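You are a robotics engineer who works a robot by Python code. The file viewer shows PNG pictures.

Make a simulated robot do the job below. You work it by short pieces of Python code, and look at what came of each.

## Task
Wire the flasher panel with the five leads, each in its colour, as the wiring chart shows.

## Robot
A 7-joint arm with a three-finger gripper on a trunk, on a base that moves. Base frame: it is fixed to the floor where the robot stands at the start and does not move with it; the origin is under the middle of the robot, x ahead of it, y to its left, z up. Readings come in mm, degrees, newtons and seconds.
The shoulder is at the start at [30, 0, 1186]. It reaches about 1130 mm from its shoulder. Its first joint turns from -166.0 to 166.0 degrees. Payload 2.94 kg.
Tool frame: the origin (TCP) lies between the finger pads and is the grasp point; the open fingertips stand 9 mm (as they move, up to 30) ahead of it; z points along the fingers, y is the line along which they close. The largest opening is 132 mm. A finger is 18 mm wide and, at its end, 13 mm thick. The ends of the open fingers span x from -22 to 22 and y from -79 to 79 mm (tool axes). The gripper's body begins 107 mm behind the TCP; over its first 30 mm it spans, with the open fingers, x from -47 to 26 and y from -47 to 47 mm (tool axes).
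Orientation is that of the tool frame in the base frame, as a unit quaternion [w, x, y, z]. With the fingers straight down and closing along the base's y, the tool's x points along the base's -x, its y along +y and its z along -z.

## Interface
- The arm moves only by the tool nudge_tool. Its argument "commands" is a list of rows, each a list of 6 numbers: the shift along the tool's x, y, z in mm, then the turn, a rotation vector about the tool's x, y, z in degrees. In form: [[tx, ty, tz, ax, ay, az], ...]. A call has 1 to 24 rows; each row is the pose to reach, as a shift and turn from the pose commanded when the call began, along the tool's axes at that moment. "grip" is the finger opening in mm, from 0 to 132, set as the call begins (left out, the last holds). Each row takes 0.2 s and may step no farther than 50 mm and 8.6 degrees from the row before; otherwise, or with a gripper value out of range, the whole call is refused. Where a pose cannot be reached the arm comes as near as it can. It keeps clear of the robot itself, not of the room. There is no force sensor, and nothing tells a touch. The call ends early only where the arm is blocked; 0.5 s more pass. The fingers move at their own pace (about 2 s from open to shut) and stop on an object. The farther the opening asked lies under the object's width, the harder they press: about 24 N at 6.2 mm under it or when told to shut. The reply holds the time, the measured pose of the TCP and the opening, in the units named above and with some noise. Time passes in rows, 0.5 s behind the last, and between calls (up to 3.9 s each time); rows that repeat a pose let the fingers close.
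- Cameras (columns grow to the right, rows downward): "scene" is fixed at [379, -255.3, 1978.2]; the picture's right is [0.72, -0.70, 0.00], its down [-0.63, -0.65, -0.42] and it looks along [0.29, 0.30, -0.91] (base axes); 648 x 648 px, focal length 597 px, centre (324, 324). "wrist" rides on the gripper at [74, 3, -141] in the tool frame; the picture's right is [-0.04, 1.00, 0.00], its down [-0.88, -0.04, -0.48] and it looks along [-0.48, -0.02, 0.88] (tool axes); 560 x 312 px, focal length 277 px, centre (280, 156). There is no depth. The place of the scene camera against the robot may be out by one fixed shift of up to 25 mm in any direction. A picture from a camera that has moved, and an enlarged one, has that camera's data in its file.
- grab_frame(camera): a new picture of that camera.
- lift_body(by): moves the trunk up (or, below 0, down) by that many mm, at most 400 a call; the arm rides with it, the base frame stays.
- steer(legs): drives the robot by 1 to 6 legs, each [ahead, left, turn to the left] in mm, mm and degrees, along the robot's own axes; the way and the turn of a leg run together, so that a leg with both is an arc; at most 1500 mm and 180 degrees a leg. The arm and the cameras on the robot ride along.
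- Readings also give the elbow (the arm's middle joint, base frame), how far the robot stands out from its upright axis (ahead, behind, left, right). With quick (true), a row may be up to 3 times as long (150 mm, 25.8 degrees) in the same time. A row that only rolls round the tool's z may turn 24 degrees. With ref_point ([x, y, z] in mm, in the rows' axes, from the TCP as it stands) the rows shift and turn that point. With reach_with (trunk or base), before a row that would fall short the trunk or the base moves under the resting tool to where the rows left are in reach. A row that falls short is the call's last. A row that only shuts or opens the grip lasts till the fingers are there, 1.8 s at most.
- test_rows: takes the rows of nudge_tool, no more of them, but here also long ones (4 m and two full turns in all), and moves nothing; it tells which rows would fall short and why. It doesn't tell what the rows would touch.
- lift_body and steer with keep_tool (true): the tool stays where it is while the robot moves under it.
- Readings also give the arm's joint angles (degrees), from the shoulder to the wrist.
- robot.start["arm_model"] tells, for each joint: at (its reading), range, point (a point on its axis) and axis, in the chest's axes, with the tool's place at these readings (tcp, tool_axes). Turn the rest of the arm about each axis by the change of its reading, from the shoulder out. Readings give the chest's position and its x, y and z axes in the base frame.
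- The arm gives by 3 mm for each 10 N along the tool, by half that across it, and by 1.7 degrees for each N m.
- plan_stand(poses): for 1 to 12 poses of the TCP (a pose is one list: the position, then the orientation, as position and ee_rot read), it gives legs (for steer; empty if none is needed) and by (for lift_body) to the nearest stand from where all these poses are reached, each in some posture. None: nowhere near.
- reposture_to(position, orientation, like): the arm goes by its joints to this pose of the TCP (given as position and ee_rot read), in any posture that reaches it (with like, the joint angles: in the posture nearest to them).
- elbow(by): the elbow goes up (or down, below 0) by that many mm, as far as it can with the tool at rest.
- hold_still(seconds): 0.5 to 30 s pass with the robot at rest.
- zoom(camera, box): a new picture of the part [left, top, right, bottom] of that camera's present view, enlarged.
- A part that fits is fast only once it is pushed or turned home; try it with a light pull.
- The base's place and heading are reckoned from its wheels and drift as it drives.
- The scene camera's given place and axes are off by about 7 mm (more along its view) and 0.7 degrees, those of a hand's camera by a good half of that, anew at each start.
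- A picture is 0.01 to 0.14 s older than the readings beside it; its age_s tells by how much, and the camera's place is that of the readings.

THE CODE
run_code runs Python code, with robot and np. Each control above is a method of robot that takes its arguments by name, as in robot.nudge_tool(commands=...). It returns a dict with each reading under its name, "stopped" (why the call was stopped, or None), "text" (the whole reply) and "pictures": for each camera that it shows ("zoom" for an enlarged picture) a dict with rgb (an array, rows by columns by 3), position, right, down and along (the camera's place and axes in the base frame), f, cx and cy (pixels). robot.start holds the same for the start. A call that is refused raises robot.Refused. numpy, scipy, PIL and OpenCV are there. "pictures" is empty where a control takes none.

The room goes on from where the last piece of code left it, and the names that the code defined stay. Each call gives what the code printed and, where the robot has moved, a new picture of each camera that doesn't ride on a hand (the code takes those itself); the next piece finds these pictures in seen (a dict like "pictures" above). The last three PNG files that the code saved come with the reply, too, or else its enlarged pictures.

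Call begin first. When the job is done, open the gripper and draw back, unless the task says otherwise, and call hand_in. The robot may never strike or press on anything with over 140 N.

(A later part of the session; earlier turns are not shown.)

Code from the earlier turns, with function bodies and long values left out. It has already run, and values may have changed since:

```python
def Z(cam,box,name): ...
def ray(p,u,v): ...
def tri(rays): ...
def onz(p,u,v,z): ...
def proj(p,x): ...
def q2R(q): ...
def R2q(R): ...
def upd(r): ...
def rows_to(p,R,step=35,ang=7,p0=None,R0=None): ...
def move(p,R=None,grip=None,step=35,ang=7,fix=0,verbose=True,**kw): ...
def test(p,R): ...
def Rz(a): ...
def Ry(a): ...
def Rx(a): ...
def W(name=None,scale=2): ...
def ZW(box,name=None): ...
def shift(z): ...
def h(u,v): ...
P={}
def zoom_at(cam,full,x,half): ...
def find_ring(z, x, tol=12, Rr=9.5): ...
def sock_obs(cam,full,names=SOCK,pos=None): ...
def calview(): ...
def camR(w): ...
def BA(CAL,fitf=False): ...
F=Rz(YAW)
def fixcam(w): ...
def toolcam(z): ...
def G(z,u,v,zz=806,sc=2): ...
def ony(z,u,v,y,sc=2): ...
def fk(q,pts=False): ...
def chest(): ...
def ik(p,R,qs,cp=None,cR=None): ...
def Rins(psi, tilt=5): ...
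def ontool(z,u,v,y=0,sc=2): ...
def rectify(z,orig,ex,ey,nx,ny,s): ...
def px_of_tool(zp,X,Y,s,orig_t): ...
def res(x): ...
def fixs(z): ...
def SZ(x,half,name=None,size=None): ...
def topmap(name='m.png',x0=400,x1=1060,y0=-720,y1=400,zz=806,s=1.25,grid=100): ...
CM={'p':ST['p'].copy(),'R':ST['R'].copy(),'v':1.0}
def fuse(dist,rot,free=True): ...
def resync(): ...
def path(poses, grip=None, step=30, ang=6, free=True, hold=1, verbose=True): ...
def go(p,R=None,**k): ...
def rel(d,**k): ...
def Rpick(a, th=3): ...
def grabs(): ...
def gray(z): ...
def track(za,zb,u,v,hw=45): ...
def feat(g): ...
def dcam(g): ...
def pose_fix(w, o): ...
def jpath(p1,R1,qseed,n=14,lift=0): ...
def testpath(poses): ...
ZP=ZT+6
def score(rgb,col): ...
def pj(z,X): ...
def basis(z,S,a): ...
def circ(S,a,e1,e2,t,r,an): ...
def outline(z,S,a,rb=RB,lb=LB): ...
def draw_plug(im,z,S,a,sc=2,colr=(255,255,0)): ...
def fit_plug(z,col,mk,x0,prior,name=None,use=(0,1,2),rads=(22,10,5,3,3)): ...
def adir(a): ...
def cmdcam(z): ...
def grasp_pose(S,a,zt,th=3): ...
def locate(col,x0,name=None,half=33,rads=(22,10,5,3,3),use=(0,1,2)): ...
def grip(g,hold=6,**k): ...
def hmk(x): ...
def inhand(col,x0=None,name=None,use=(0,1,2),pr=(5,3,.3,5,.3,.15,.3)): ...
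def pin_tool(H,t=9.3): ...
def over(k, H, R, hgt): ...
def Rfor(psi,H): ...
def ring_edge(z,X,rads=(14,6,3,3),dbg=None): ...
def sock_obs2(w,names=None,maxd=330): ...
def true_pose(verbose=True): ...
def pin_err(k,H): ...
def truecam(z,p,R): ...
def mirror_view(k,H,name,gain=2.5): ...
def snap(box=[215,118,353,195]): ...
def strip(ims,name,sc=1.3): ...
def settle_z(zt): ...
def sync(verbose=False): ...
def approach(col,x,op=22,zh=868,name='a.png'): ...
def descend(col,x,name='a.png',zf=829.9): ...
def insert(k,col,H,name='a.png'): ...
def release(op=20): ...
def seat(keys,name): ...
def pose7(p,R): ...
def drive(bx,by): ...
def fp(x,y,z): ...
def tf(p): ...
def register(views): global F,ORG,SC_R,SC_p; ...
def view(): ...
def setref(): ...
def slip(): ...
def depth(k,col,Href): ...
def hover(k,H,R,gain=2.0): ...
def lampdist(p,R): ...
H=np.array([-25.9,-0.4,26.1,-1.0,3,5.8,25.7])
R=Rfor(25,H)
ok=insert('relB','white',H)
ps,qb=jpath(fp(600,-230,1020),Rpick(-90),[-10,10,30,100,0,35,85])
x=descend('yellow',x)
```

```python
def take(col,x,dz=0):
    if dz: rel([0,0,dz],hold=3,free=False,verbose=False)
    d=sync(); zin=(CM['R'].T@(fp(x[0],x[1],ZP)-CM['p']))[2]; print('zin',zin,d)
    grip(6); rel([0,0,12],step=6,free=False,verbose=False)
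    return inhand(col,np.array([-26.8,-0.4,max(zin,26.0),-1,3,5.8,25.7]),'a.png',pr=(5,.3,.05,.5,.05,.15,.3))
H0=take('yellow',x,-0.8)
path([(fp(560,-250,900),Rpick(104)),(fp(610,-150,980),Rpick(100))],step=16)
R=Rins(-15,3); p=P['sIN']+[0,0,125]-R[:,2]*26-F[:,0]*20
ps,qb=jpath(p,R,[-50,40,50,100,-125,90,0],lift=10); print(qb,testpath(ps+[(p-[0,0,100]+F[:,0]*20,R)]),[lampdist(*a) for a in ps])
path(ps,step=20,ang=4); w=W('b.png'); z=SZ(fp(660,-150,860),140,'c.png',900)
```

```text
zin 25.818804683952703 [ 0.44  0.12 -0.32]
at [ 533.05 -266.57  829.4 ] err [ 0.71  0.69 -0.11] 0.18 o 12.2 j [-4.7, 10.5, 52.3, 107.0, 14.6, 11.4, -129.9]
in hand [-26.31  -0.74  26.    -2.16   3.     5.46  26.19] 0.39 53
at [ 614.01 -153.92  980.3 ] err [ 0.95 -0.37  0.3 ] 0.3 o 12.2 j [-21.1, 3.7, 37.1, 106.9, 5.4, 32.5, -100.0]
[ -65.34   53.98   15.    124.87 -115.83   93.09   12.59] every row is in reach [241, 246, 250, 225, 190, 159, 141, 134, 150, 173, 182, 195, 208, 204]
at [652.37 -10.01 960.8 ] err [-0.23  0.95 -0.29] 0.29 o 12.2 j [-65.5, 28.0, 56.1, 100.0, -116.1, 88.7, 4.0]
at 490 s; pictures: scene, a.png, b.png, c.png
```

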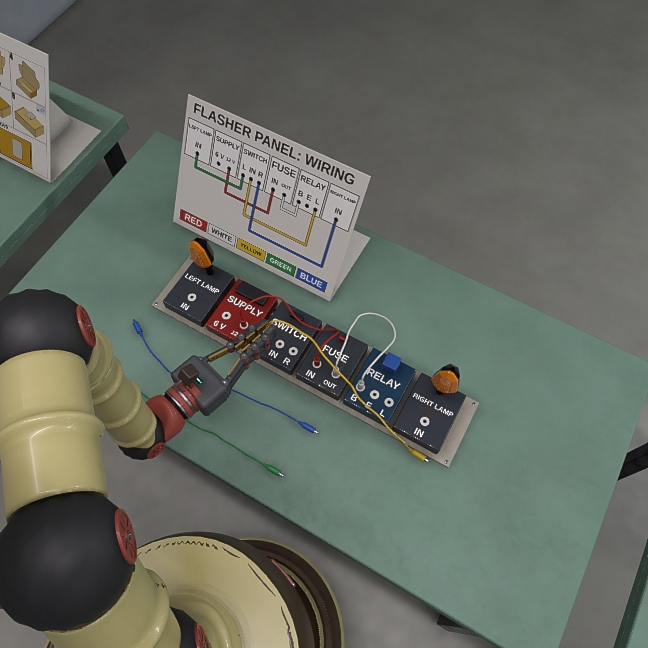

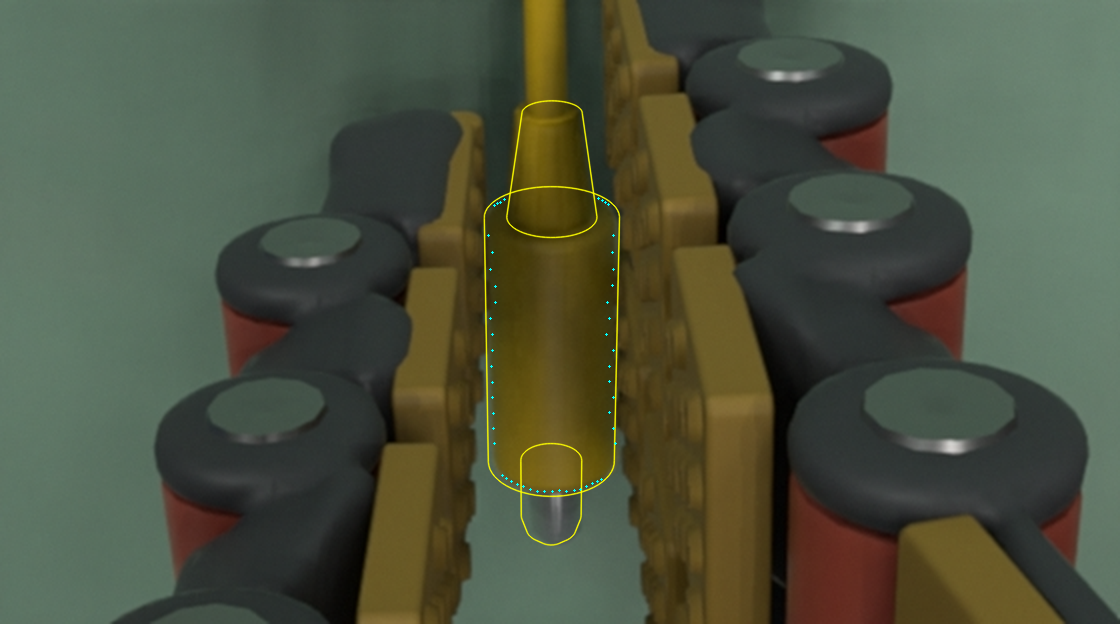

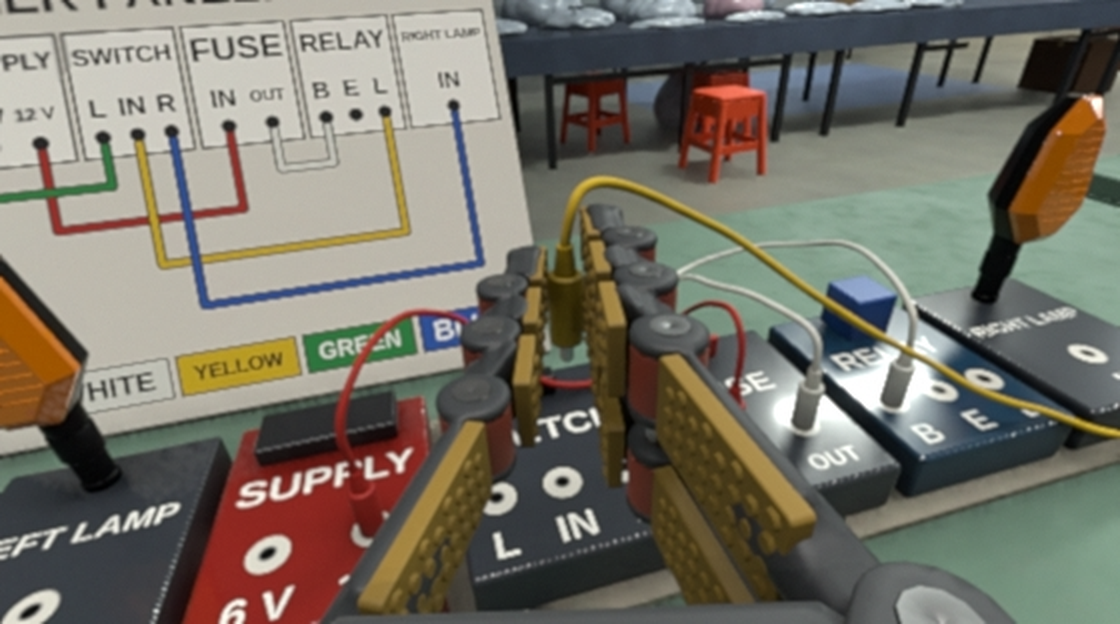

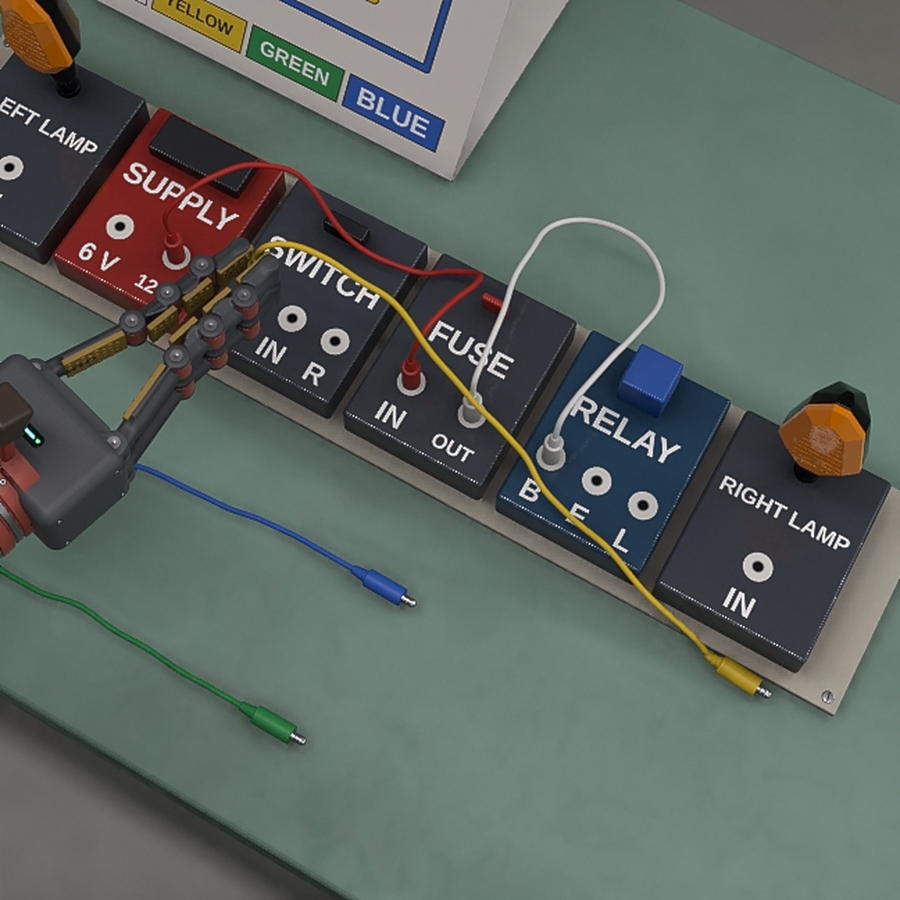

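```python
R=Rins(-50,3); ps=[(fp(560,-10,950),Rins(-35,3)),(fp(450,0,940),R),(fp(430,45,940),R)]; print(testpath(ps))
path(ps,step=12,ang=4)
topmap('m.png',x0=400,x1=800,y0=-480,y1=100,s=2)
```

```text
would fall short: row 2, 3 (row 2: the arm would meet the robot's body; short by 74.0 mm and 10.0 degrees; no clear posture reaches the last pose from here; it does with the base -100.0 mm ahead and 0.0 to the left; with reach_with the robot looks for a place from which the rows are in reach)
clock: 493.7
position: [509.7, 137.8, 947.2]
ee_rot: [0.142, 0.71, -0.152, 0.673]
opening: 12.2
joint angles: [-83.3, 27.3, 54.7, 94.7, -72.8, 87.8, -2.6]
elbow: [254.9, 173.4, 1373.8]
out of reach, approached as far as the arm can: row 12 (row 12: the arm would meet the robot's body; short by 8.0 mm and 1.0 degrees)
joints allow a turn about the tool's z of: [180.0, 0.0]
trunk travel left (down, up): [-278.0, 262.0]
robot x, y, heading: [189.4, -153.1, -0.2]
stands out: [355.0, 300.0, 453.0, 273.0]
chest position: [187.4, -146.0, 1184.5]
chest axes: [[1.0, -0.0012, -0.0013], [0.0012, 1.0, -0.0047], [0.0013, 0.0047, 1.0]]
Traceback (most recent call last):
  File "code71", line 3, in <module>
    path(ps,step=12,ang=4)
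    ~~~~^^^^^^^^^^^^^^^^^^
  File "code19", line 28, in path
    print(r['text']); resync(); raise RuntimeError('fell short %s %.1f'%(e,ea))
                                ^^^^^^^^^^^^^^^^^^^^^^^^^^^^^^^^^^^^^^^^^^^^^^^
RuntimeError: fell short [105.18 -22.26   7.2 ] 9.9
at 494 s; pictures: scene
```

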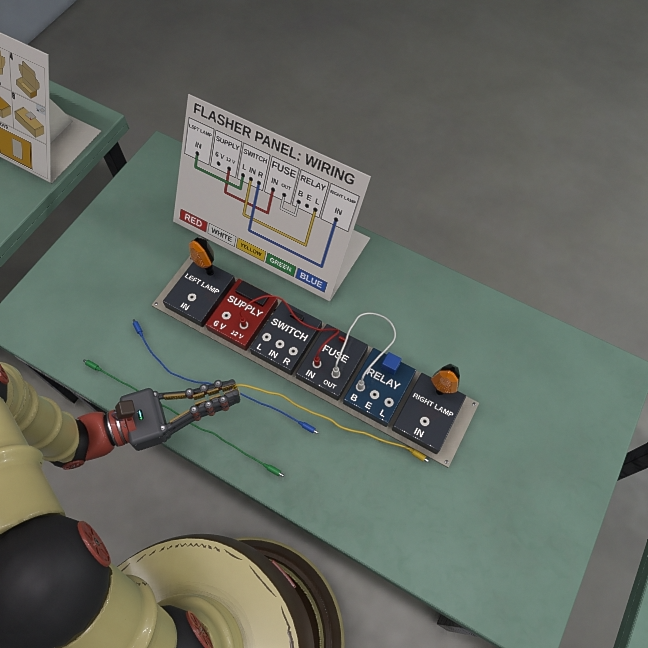

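```python
drive(40,-190)
ps=[(CM['p']+F@[15,45,0],CM['R'])]; t=testpath(ps); print(t)
if t.startswith('every'): path(ps,step=10)
topmap('m.png',x0=400,x1=800,y0=-480,y1=100,s=2)
```

```text
[93.4, -173.7, -0.4] None [430.12  -2.83 947.4 ]
would fall short: row 1 (row 1: the arm would meet the robot's body; short by 22.0 mm and 0.0 degrees; no clear posture reaches the last pose from here; it does with the base 0.0 mm ahead and 100.0 to the left; it does with the tool turned by [-6.0, -14.0, 0.0] degrees about the base axes; with reach_with the robot looks for a place from which the rows are in reach)
at 497 s; pictures: scene, m.png
```

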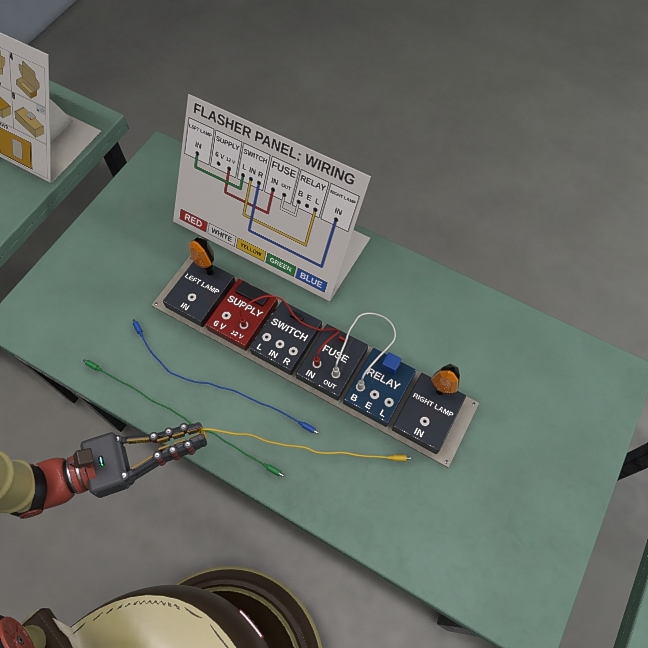

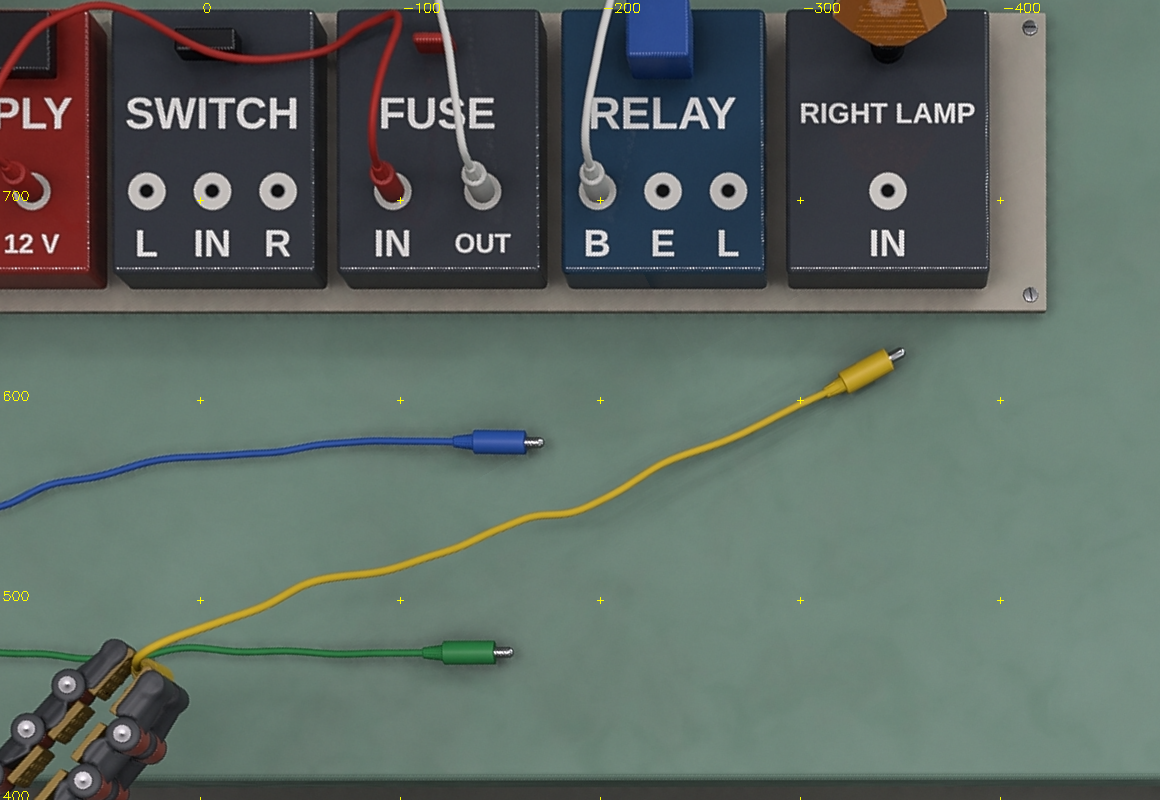

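```python
def safe(ps,**k):
    t=testpath(ps)
    if not t.startswith('every'): raise RuntimeError(t)
    return path(ps,**k)
safe([(CM['p']+[0,0,45],CM['R'])],step=10)
R=Rins(-15,3)
safe([(fp(540,-20,975),Rins(-30,3)),(fp(620,-15,945),R)],step=14,ang=4,hold=3)
vs=[view()]; print(vs[0][1].keys())
safe([(fp(650,-10,925),R)],step=14,hold=3); vs.append(view()); w=W('b.png'); z=SZ(fp(660,-150,860),140,'c.png',900)
register(vs); true_pose();
```

```text
at [430.95  -2.13 992.  ] err [ 0.83  0.7  -0.4 ] 0.11 o 12.2 j [-83.4, 21.2, 52.8, 99.3, -72.5, 88.7, -6.1]
at [622.4  -18.63 946.1 ] err [-0.66 -0.08  1.1 ] 0.14 o 12.2 j [-56.6, 26.5, 55.9, 95.8, -124.7, 86.3, -1.2]
dict_keys(['RL', 'relL', '6V', 'LL'])
at [653.08 -13.65 925.1 ] err [ 0.03 -0.11  0.1 ] 0.12 o 12.2 j [-54.3, 31.1, 54.8, 90.7, -126.9, 85.2, -2.6]
register [-0.15  0.34 -0.08 -0.08] 1.6 [4, 2]
{'relL': 72, 'relE': 72, 'relB': 49, 'fOUT': 34, 'sIN': 61, '12V': 55, '6V': 72} cost 1.2 fix [-0.11  0.76 -0.41 -0.03 -0.   -0.05] true-cmd [-0.7   0.57 -0.3 ]
at 506 s; pictures: scene, b.png, c.png
```

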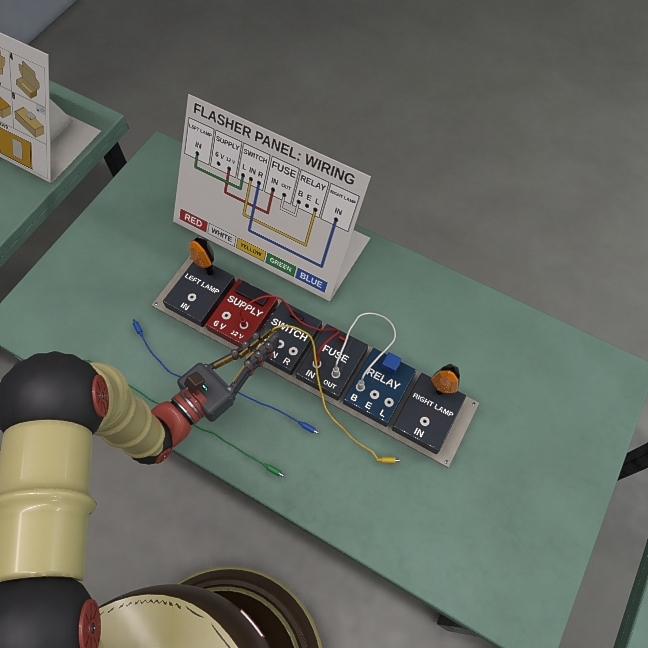

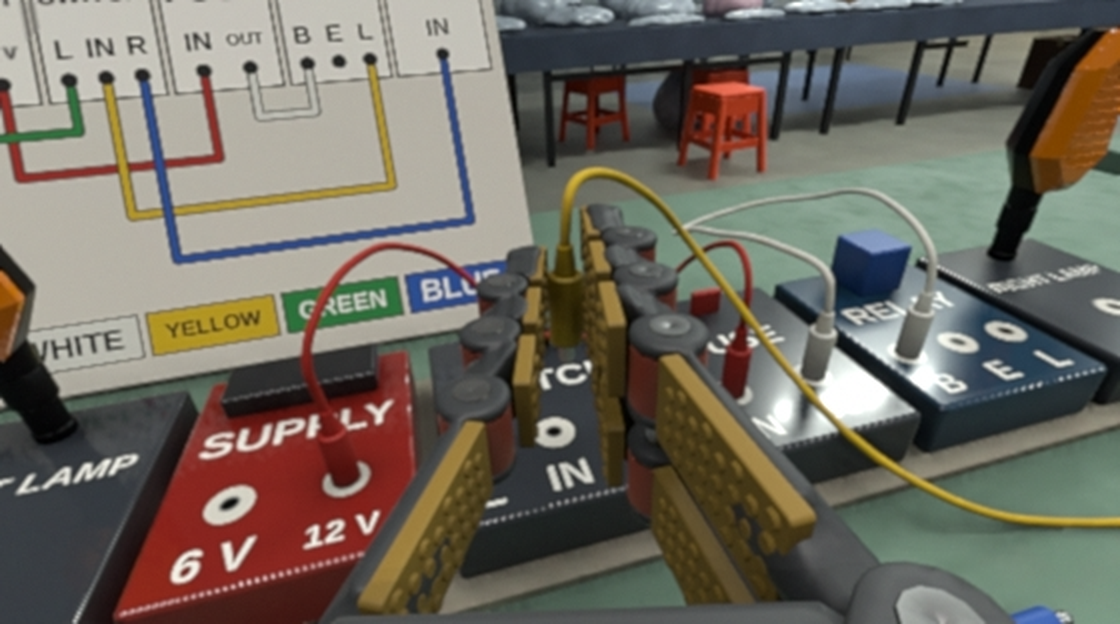

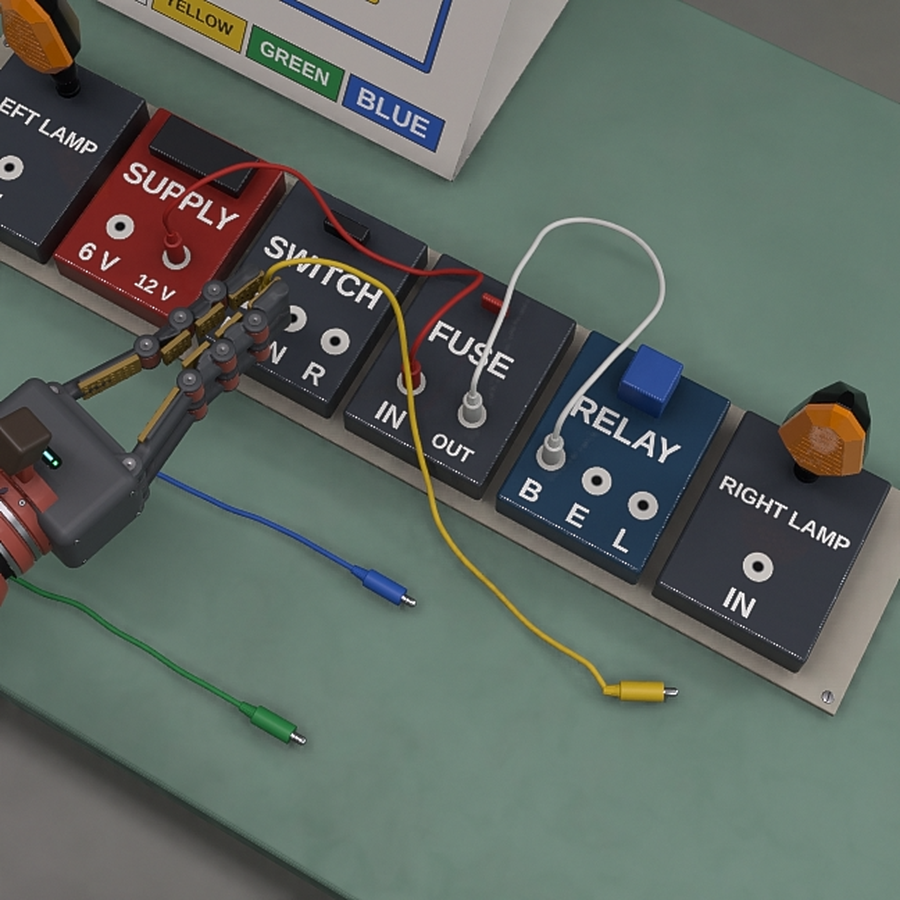

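```python
H=np.array([-26.3,-0.4,26.2,-1.0,3,5.8,25.7]); R=Rfor(-15,H)
go(over('sIN',H,R,30),R,step=10)
hover('sIN',H,R); z=SZ(fp(660,-120,860),110,'c.png',900)
```

```text
at [674.45  -9.42 902.  ] err [0.64 0.44 0.33] 0.23 o 12.2 j [-52.9, 35.7, 53.9, 86.2, -128.0, 84.6, -3.9]
at [674.19 -10.7  877.5 ] err [ 0.38 -0.84 -0.17] 0.4 o 12.2 j [-52.9, 39.0, 54.1, 83.6, -128.0, 84.9, -3.5]
{'relL': 72, 'relE': 72, 'relB': 55, 'fOUT': 40, 'fIN': 55, 'sIN': 56, '12V': 55, '6V': 71} cost 0.8 fix [-0.2   0.38  0.    0.    0.   -0.06] true-cmd [-0.92 -0.12 -0.95]
pin - socket [-1.06 -0.49  4.89] axis [ -0.34  -0.16 -57.3 ]
{'relL': 72, 'relE': 72, 'relB': 55, 'fOUT': 41, 'fIN': 55, 'sIN': 48, '12V': 55, '6V': 69} cost 1.6 fix [-1.16  0.41 -0.73 -0.02  0.01 -0.06] true-cmd [-1.32  0.95 -0.88]
pin - socket [-0.34  1.09  2.8 ] axis [ -0.25  -0.15 -57.3 ]
{'relL': 72, 'relE': 72, 'relB': 55, 'fOUT': 42, 'fIN': 55, 'sIN': 48, '12V': 55, '6V': 70} cost 1.6 fix [-1.16  0.41 -0.73 -0.02  0.01 -0.06] true-cmd [-1.32  0.95 -0.88]
at 510 s; pictures: scene, a.png, b.png, c.png
```

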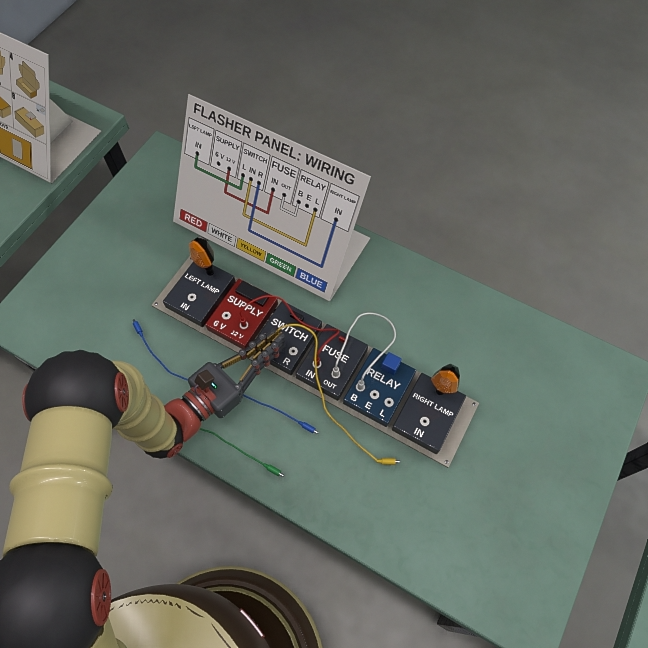

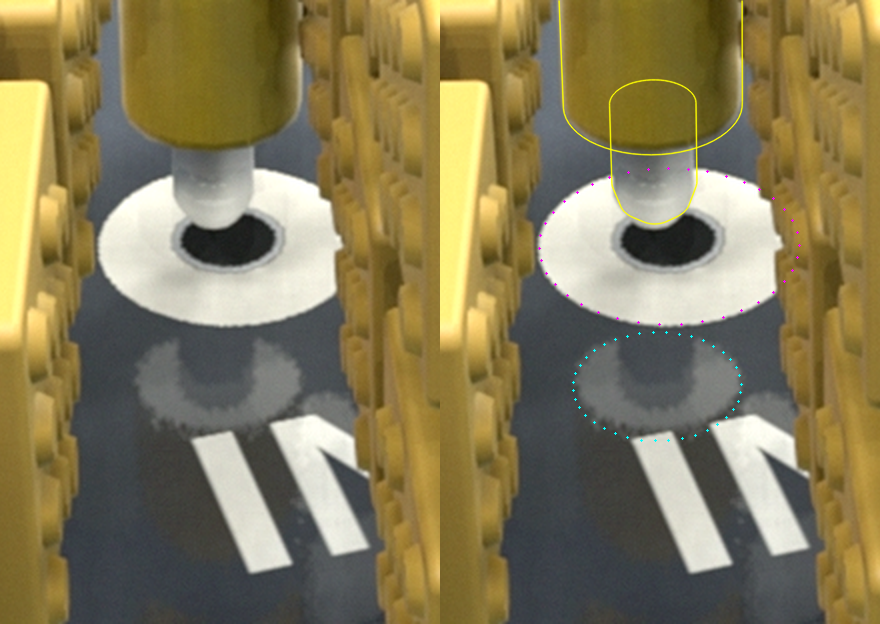

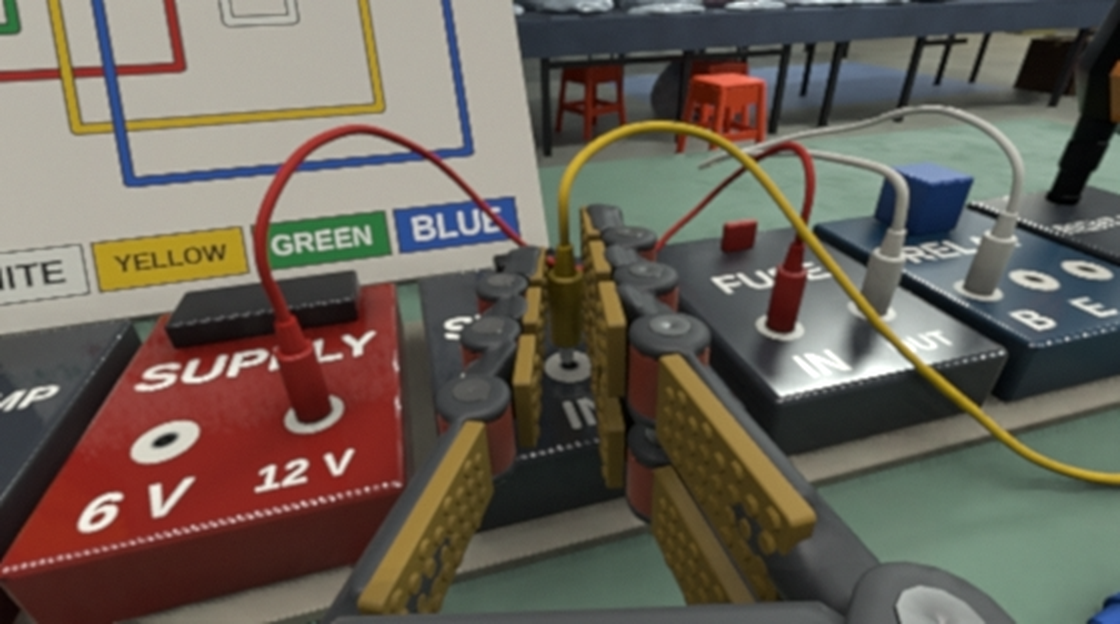

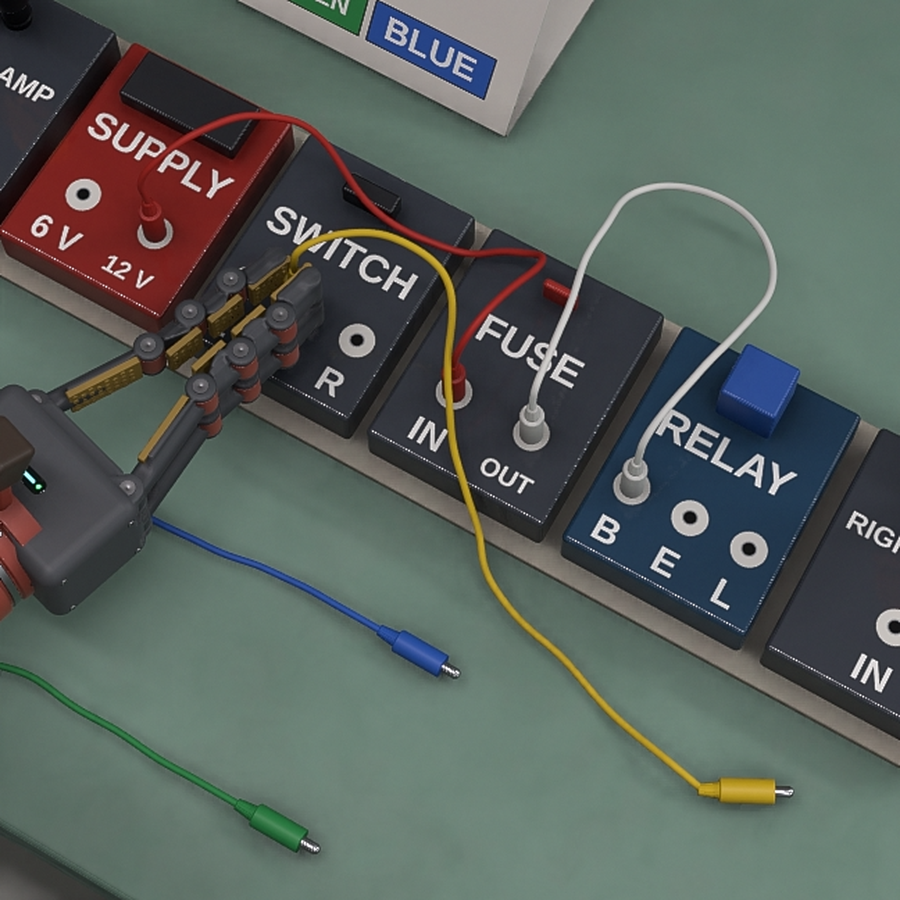

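```python
ok=insert('sIN','yellow',H); print(ok)
if ok:
    release(19); seat(['sIN'],'b.png')
    topmap('m.png',x0=400,x1=800,y0=-480,y1=100,s=2)
```

```text
{'relL': 72, 'relE': 72, 'relB': 55, 'fOUT': 42, 'fIN': 55, 'sIN': 48, '12V': 55, '6V': 68} cost 1.8 fix [-1.16  0.41 -0.73 -0.02  0.01 -0.06] true-cmd [-1.31  0.95 -0.88]
pin - socket [-0.33  1.09  2.8 ] axis [ -0.25  -0.15 -57.3 ]
{'relL': 72, 'relE': 72, 'relB': 55, 'fOUT': 43, 'fIN': 55, 'sIN': 51, '12V': 55, '6V': 71} cost 1.2 fix [-0.71  0.79 -0.21  0.01  0.01 -0.05] true-cmd [-0.7   1.21 -0.88]
pin - socket [0.48 0.46 0.77] axis [ -0.35  -0.16 -57.3 ]
shoulder-socket [ 0.33 -0.01  7.48] lag [-0.03 -0.13  0.76] slip [0. 0. 1.] o 12.2 8
shoulder-socket [ 0.36 -0.02  5.99] lag [ 0.08 -0.1   1.83] slip [0. 0. 1.] o 12.2 7
shoulder-socket [ 0.31 -0.02  4.82] lag [-0.12 -0.12  3.03] slip [0. 0. 1.] o 12.2 7
shoulder-socket [ 0.58 -0.26  2.35] lag [ 0.1  -0.39  2.87] slip [0.16 0.   0.99] o 12.2 6
shoulder-socket [ 0.54 -0.22  0.08] lag [ 0.08 -0.34  3.13] slip [0.16 0.   0.99] o 12.2 6
shoulder-socket [ 0.57 -0.16  0.  ] lag [-0.   -0.24  4.44] slip [0.16 0.   0.99] o 12.2 6
pull
shoulder-socket [ 0.25 -0.21 -0.1 ] lag [ 0.14 -0.46 -1.12] slip [0.   0.   0.99] o 12.2 6
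shoulder-socket [ 0.33 -0.11 -0.18] lag [-0.16 -0.16  4.47] slip [0.   0.   0.98] o 12.2 6
shoulder-socket [ 0.32 -0.12 -0.16] lag [ 0.11 -0.33  0.6 ] slip [0.   0.   0.98] o 12.2 6
True
at [676.61 -10.97 863.9 ] err [ 2.41 -1.41  2.17] 0.44 o 18.9 j [-52.8, 41.2, 54.2, 81.8, -128.2, 85.5, -2.8]
at [622.73   2.85 901.7 ] err [ 1.54 -1.93  0.9 ] 0.39 o 18.9 j [-59.0, 33.7, 56.0, 89.5, -122.1, 86.6, -1.3]
{'relL': 72, 'relE': 72, 'relB': 53, 'fIN': 51, 'sIN': 55, '12V': 55, '6V': 72} cost 1.1 fix [-0.67  0.25  0.08 -0.09 -0.01  0.01] true-cmd [-1.51  0.44  0.03]
at 524 s; pictures: scene, a.png, b.png, m.png
```

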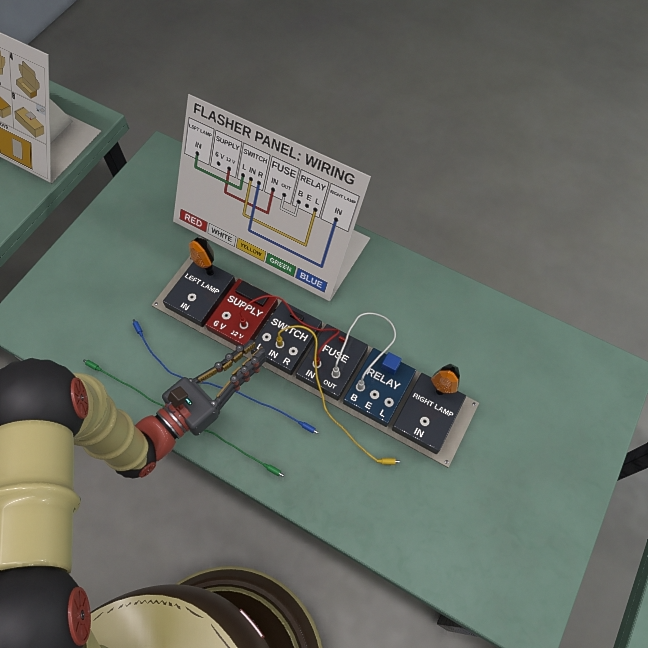

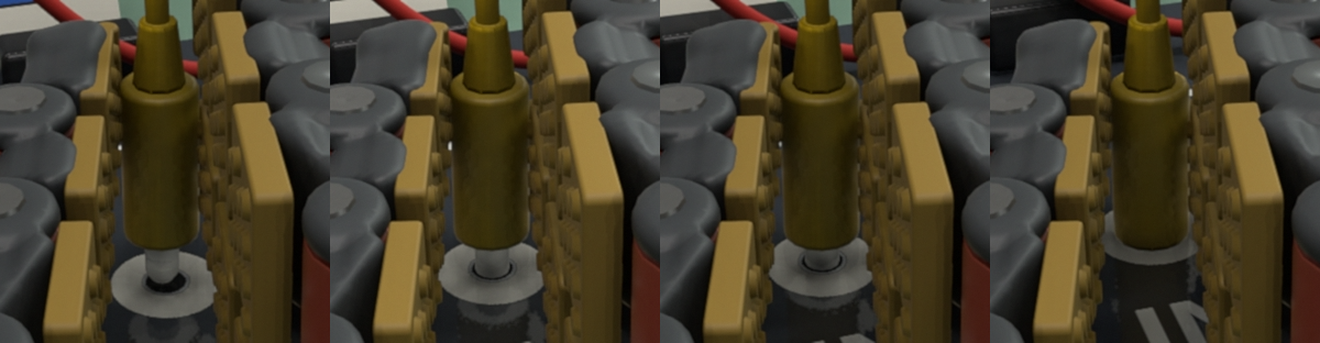

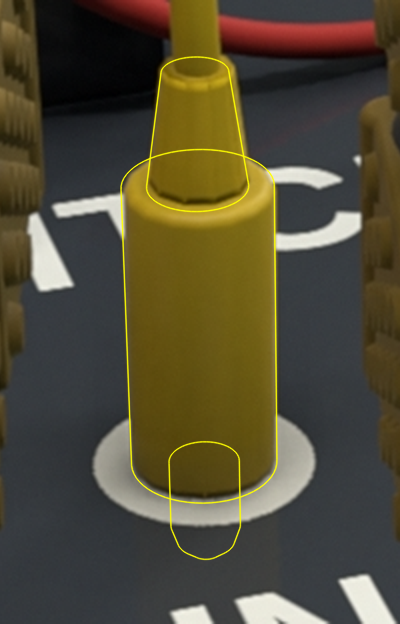

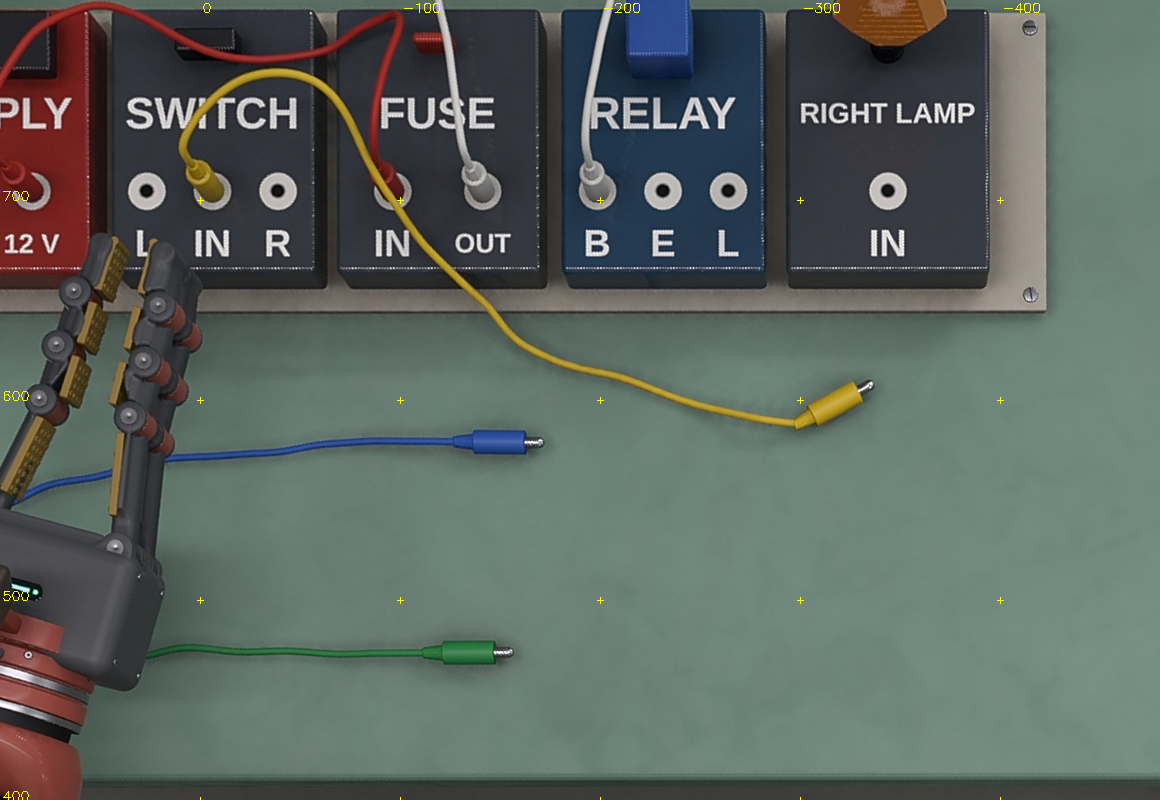

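```python
rel([-10,0,100])
ps,qb=jpath(fp(580,-60,1020),Rpick(90),[-25,15,30,95,0,35,-85]); safe(ps)
safe([(fp(580,-200,1010),Rpick(10)),(fp(590,-304,960),Rpick(-58))],grip=34)
x=approach('yellow',[604.5,-328,-58],op=34); x=descend('yellow',x,zf=830.2); w=W('b.png')
```

```text
at [ 612.75    3.95 1000.6 ] err [ 1.04 -0.18 -0.5 ] 0.05 o 18.9 j [-60.1, 19.5, 53.1, 100.9, -120.5, 83.7, -6.3]
at [ 584.53  -63.06 1020.1 ] err [ 1.41 -0.85  0.1 ] 0.21 o 18.9 j [-29.4, 7.4, 31.6, 96.1, 4.1, 44.1, -79.5]
at [ 592.88 -305.09  961.  ] err [-0.24  1.12  1.  ] 0.22 o 33.8 j [-5.7, 10.9, 34.9, 96.2, -3.6, 35.6, 50.4]
at [ 591.96 -305.76  867.  ] err [-0.74  0.57 -1.  ] 0.22 o 33.8 j [-5.5, 18.7, 39.4, 93.2, -4.7, 26.3, 51.4]
yellow [ 604.24 -328.69  -61.74    5.87   25.47] 0.04 53 in tool [-27.29  -0.39  62.96] [-1.   -0.07  0.05]
yellow [ 604.37 -328.6   -61.68    5.89   25.52] 0.21 53 in tool [-25.56  -0.62  41.69] [-1.    0.    0.05]
yellow [ 604.36 -328.57  -61.7     5.91   25.51] 0.2 53 in tool [-25.89   0.61  30.52] [-1.    0.    0.05]
sync [-0.19  0.11  0.2 ] [ 593.98 -305.83  830.4 ]
yellow [ 604.23 -328.74  -61.99    5.89   25.55] 0.23 53 in tool [-27.12  -0.28  26.74] [-1.   -0.01  0.05]
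at 543 s; pictures: scene, a.png, b.png
```

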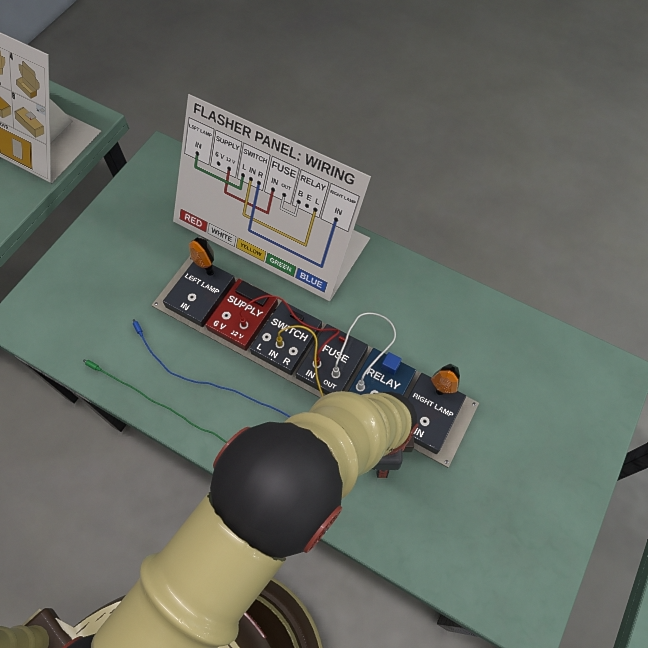

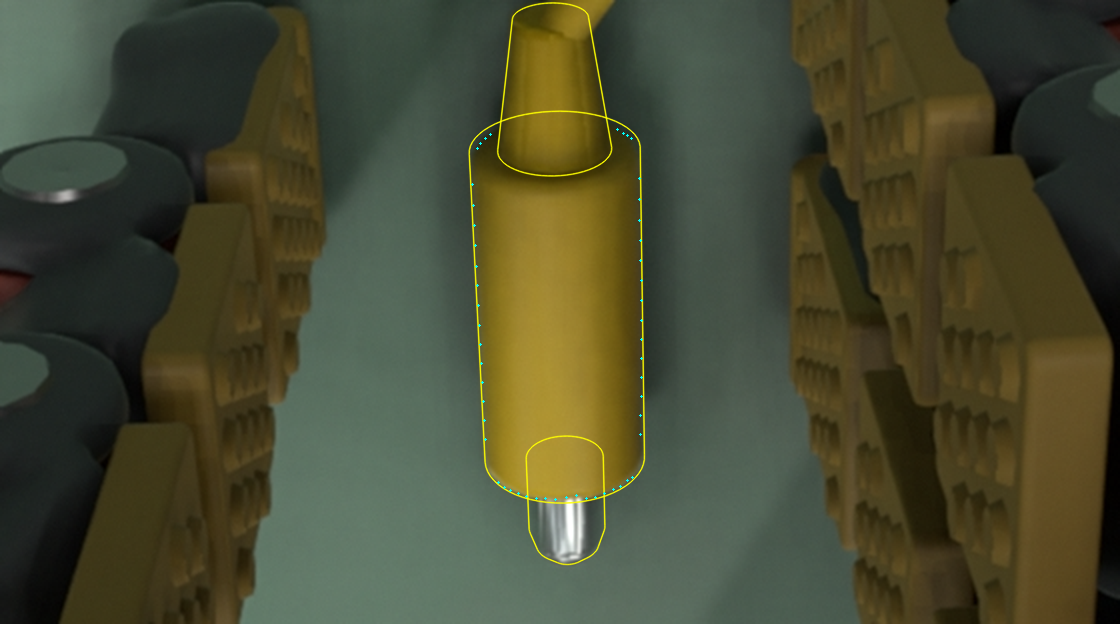

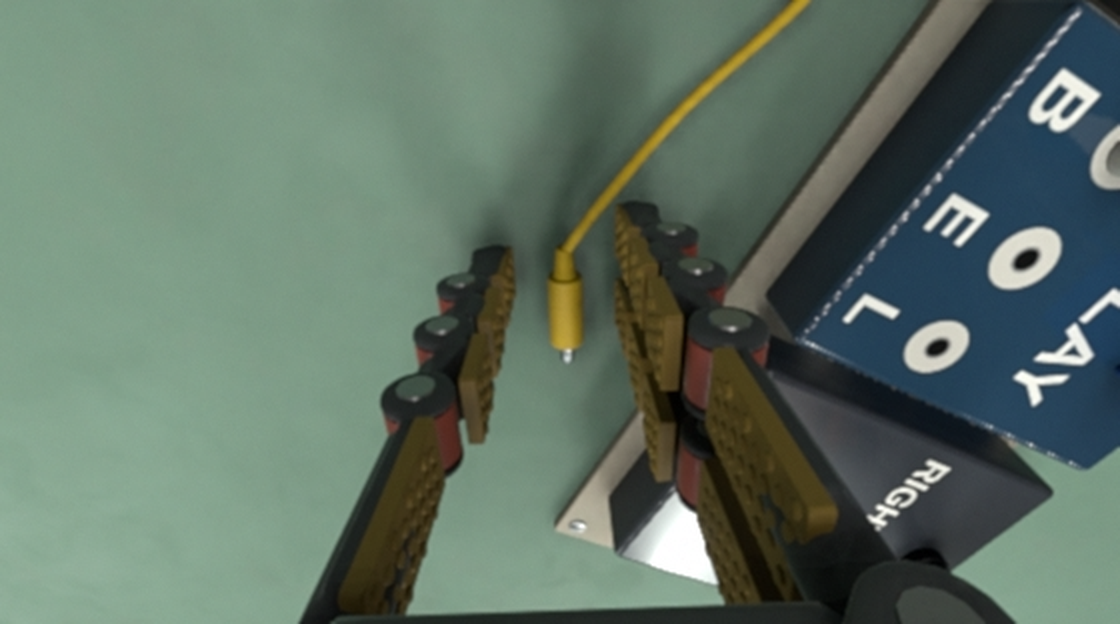

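```python
H0=take('yellow',x,-0.5)
safe([(fp(610,-265,900),Rpick(-70)),(fp(640,-240,985),Rpick(-80))],step=16)
R=Rins(20,3); p=P['relL']+[0,0,150]-R[:,2]*26+F[:,1]*20
ps,qb=jpath(p,R,[10,35,50,95,125,88,0],lift=10); print(qb,[lampdist(*a) for a in ps])
assert min(lampdist(*a) for a in ps)>25
safe(ps,step=20,ang=4); w=W('b.png'); z=SZ(fp(700,-150,880),100,'c.png',900)
```

```text
zin 26.50711144809593 [ 0.56 -0.36  0.34]
at [ 594.84 -308.05  829.7 ] err [ 0.43 -1.72 -0.54] 0.21 o 12.1 j [-5.4, 22.7, 40.7, 90.8, -4.9, 23.7, 55.1]
in hand [-27.44  -0.7   26.51  -1.53   3.     5.56  26.11] 0.44 47
at [ 644.72 -242.06  982.6 ] err [ 1.6   0.15 -2.4 ] 0.44 o 12.1 j [-13.2, 15.3, 32.0, 88.6, -4.3, 43.6, 80.2]
[  7.25  45.47  15.   124.35 136.63  90.67  -3.28] [112, 116, 102, 87, 76, 68, 67, 71, 80, 93, 107, 104, 95, 86]
at [ 673.39 -254.88  987.5 ] err [0.09 2.04 1.24] 0.16 o 12.1 j [6.9, 21.6, 53.1, 101.4, 136.7, 84.5, 2.5]
at 561 s; pictures: scene, a.png, b.png, c.png
```

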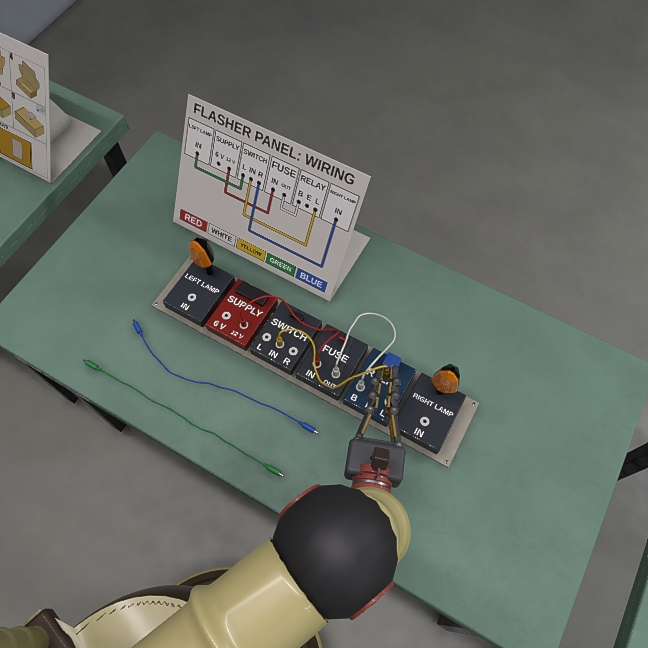

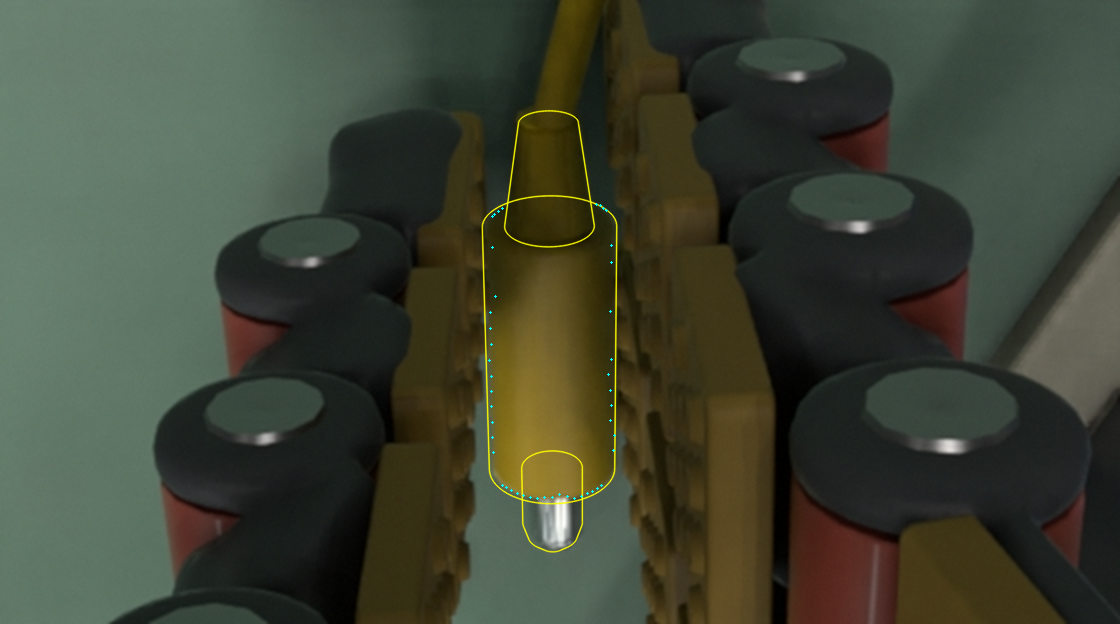

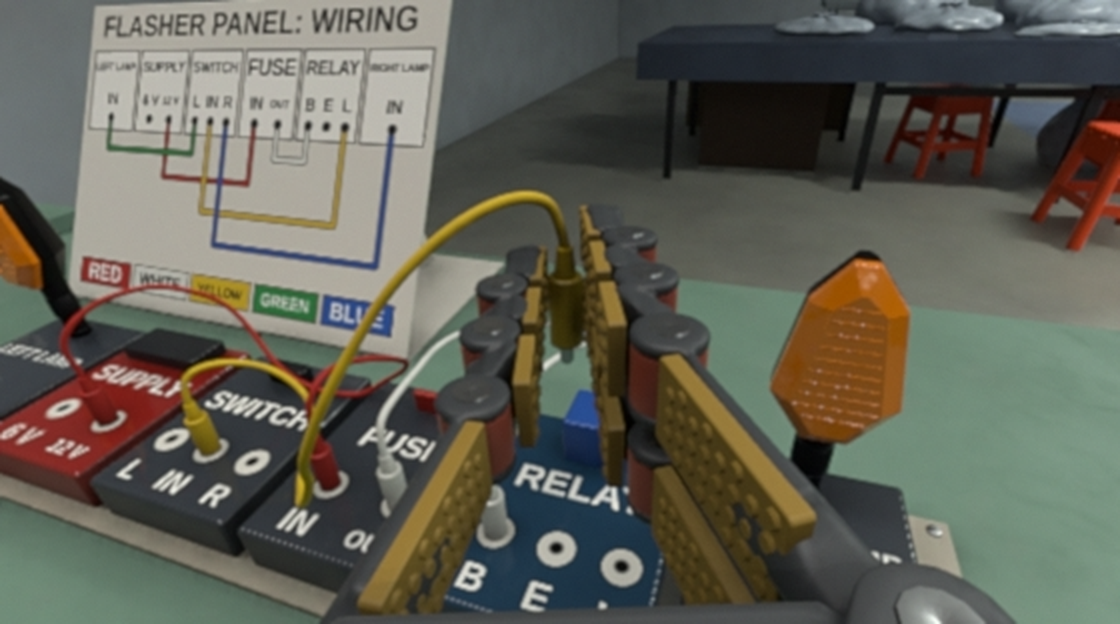

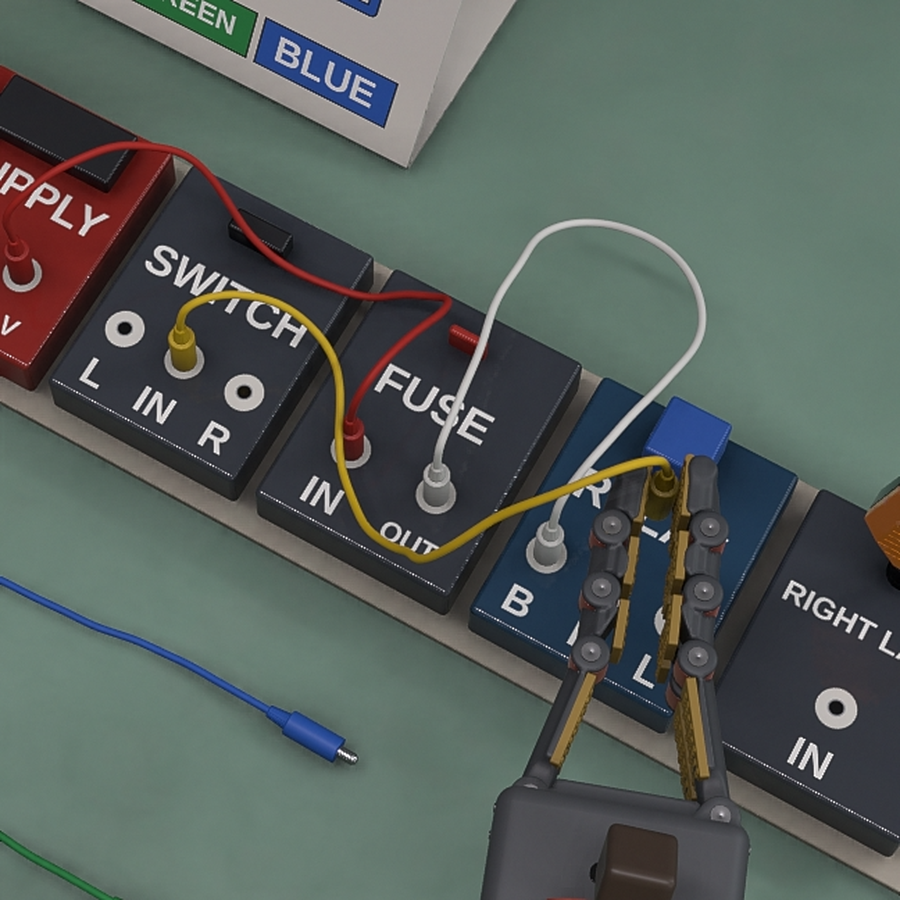

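```python
H=np.array([-27.3,-0.4,26.5,-1.0,3,5.8,25.7]); R=Rfor(20,H)
go(over('relL',H,R,35),R,step=12)
hover('relL',H,R); z=SZ(fp(690,-150,860),100,'c.png',900)
```

```text
at [ 675.7  -278.33  905.4 ] err [ 1.56 -1.83 -2.45] 0.48 o 12.1 j [9.6, 33.3, 55.5, 91.4, 134.6, 87.7, -1.2]
at [ 673.85 -277.9   879.1 ] err [-0.29 -1.4   0.25] 0.23 o 12.1 j [9.7, 37.5, 55.9, 88.0, 134.0, 88.4, -2.1]
{'RL': 70, 'relL': 58, 'relB': 55, 'fIN': 55, 'sR': 72, 'sIN': 56, 'sL': 64} cost 0.9 fix [-0.31  0.58 -0.35 -0.01  0.01 -0.07] true-cmd [-0.27  0.31 -0.68]
pin - socket [-0.31 -0.03  5.47] axis [  0.11   0.1  -57.3 ]
{'RL': 68, 'relL': 49, 'relB': 55, 'fOUT': 30, 'fIN': 55, 'sR': 72, 'sIN': 56, 'sL': 64} cost 1.4 fix [-0.63  0.3  -0.88 -0.08  0.   -0.03] true-cmd [-0.8   0.31 -0.97]
pin - socket [-0.5   0.04  2.43] axis [  0.17   0.12 -57.3 ]
{'RL': 69, 'relL': 50, 'relB': 55, 'fIN': 55, 'sR': 72, 'sIN': 56, 'sL': 64} cost 1.4 fix [-0.62  0.3  -0.88 -0.08  0.   -0.03] true-cmd [-0.79  0.31 -0.98]
at 565 s; pictures: scene, a.png, b.png, c.png
```

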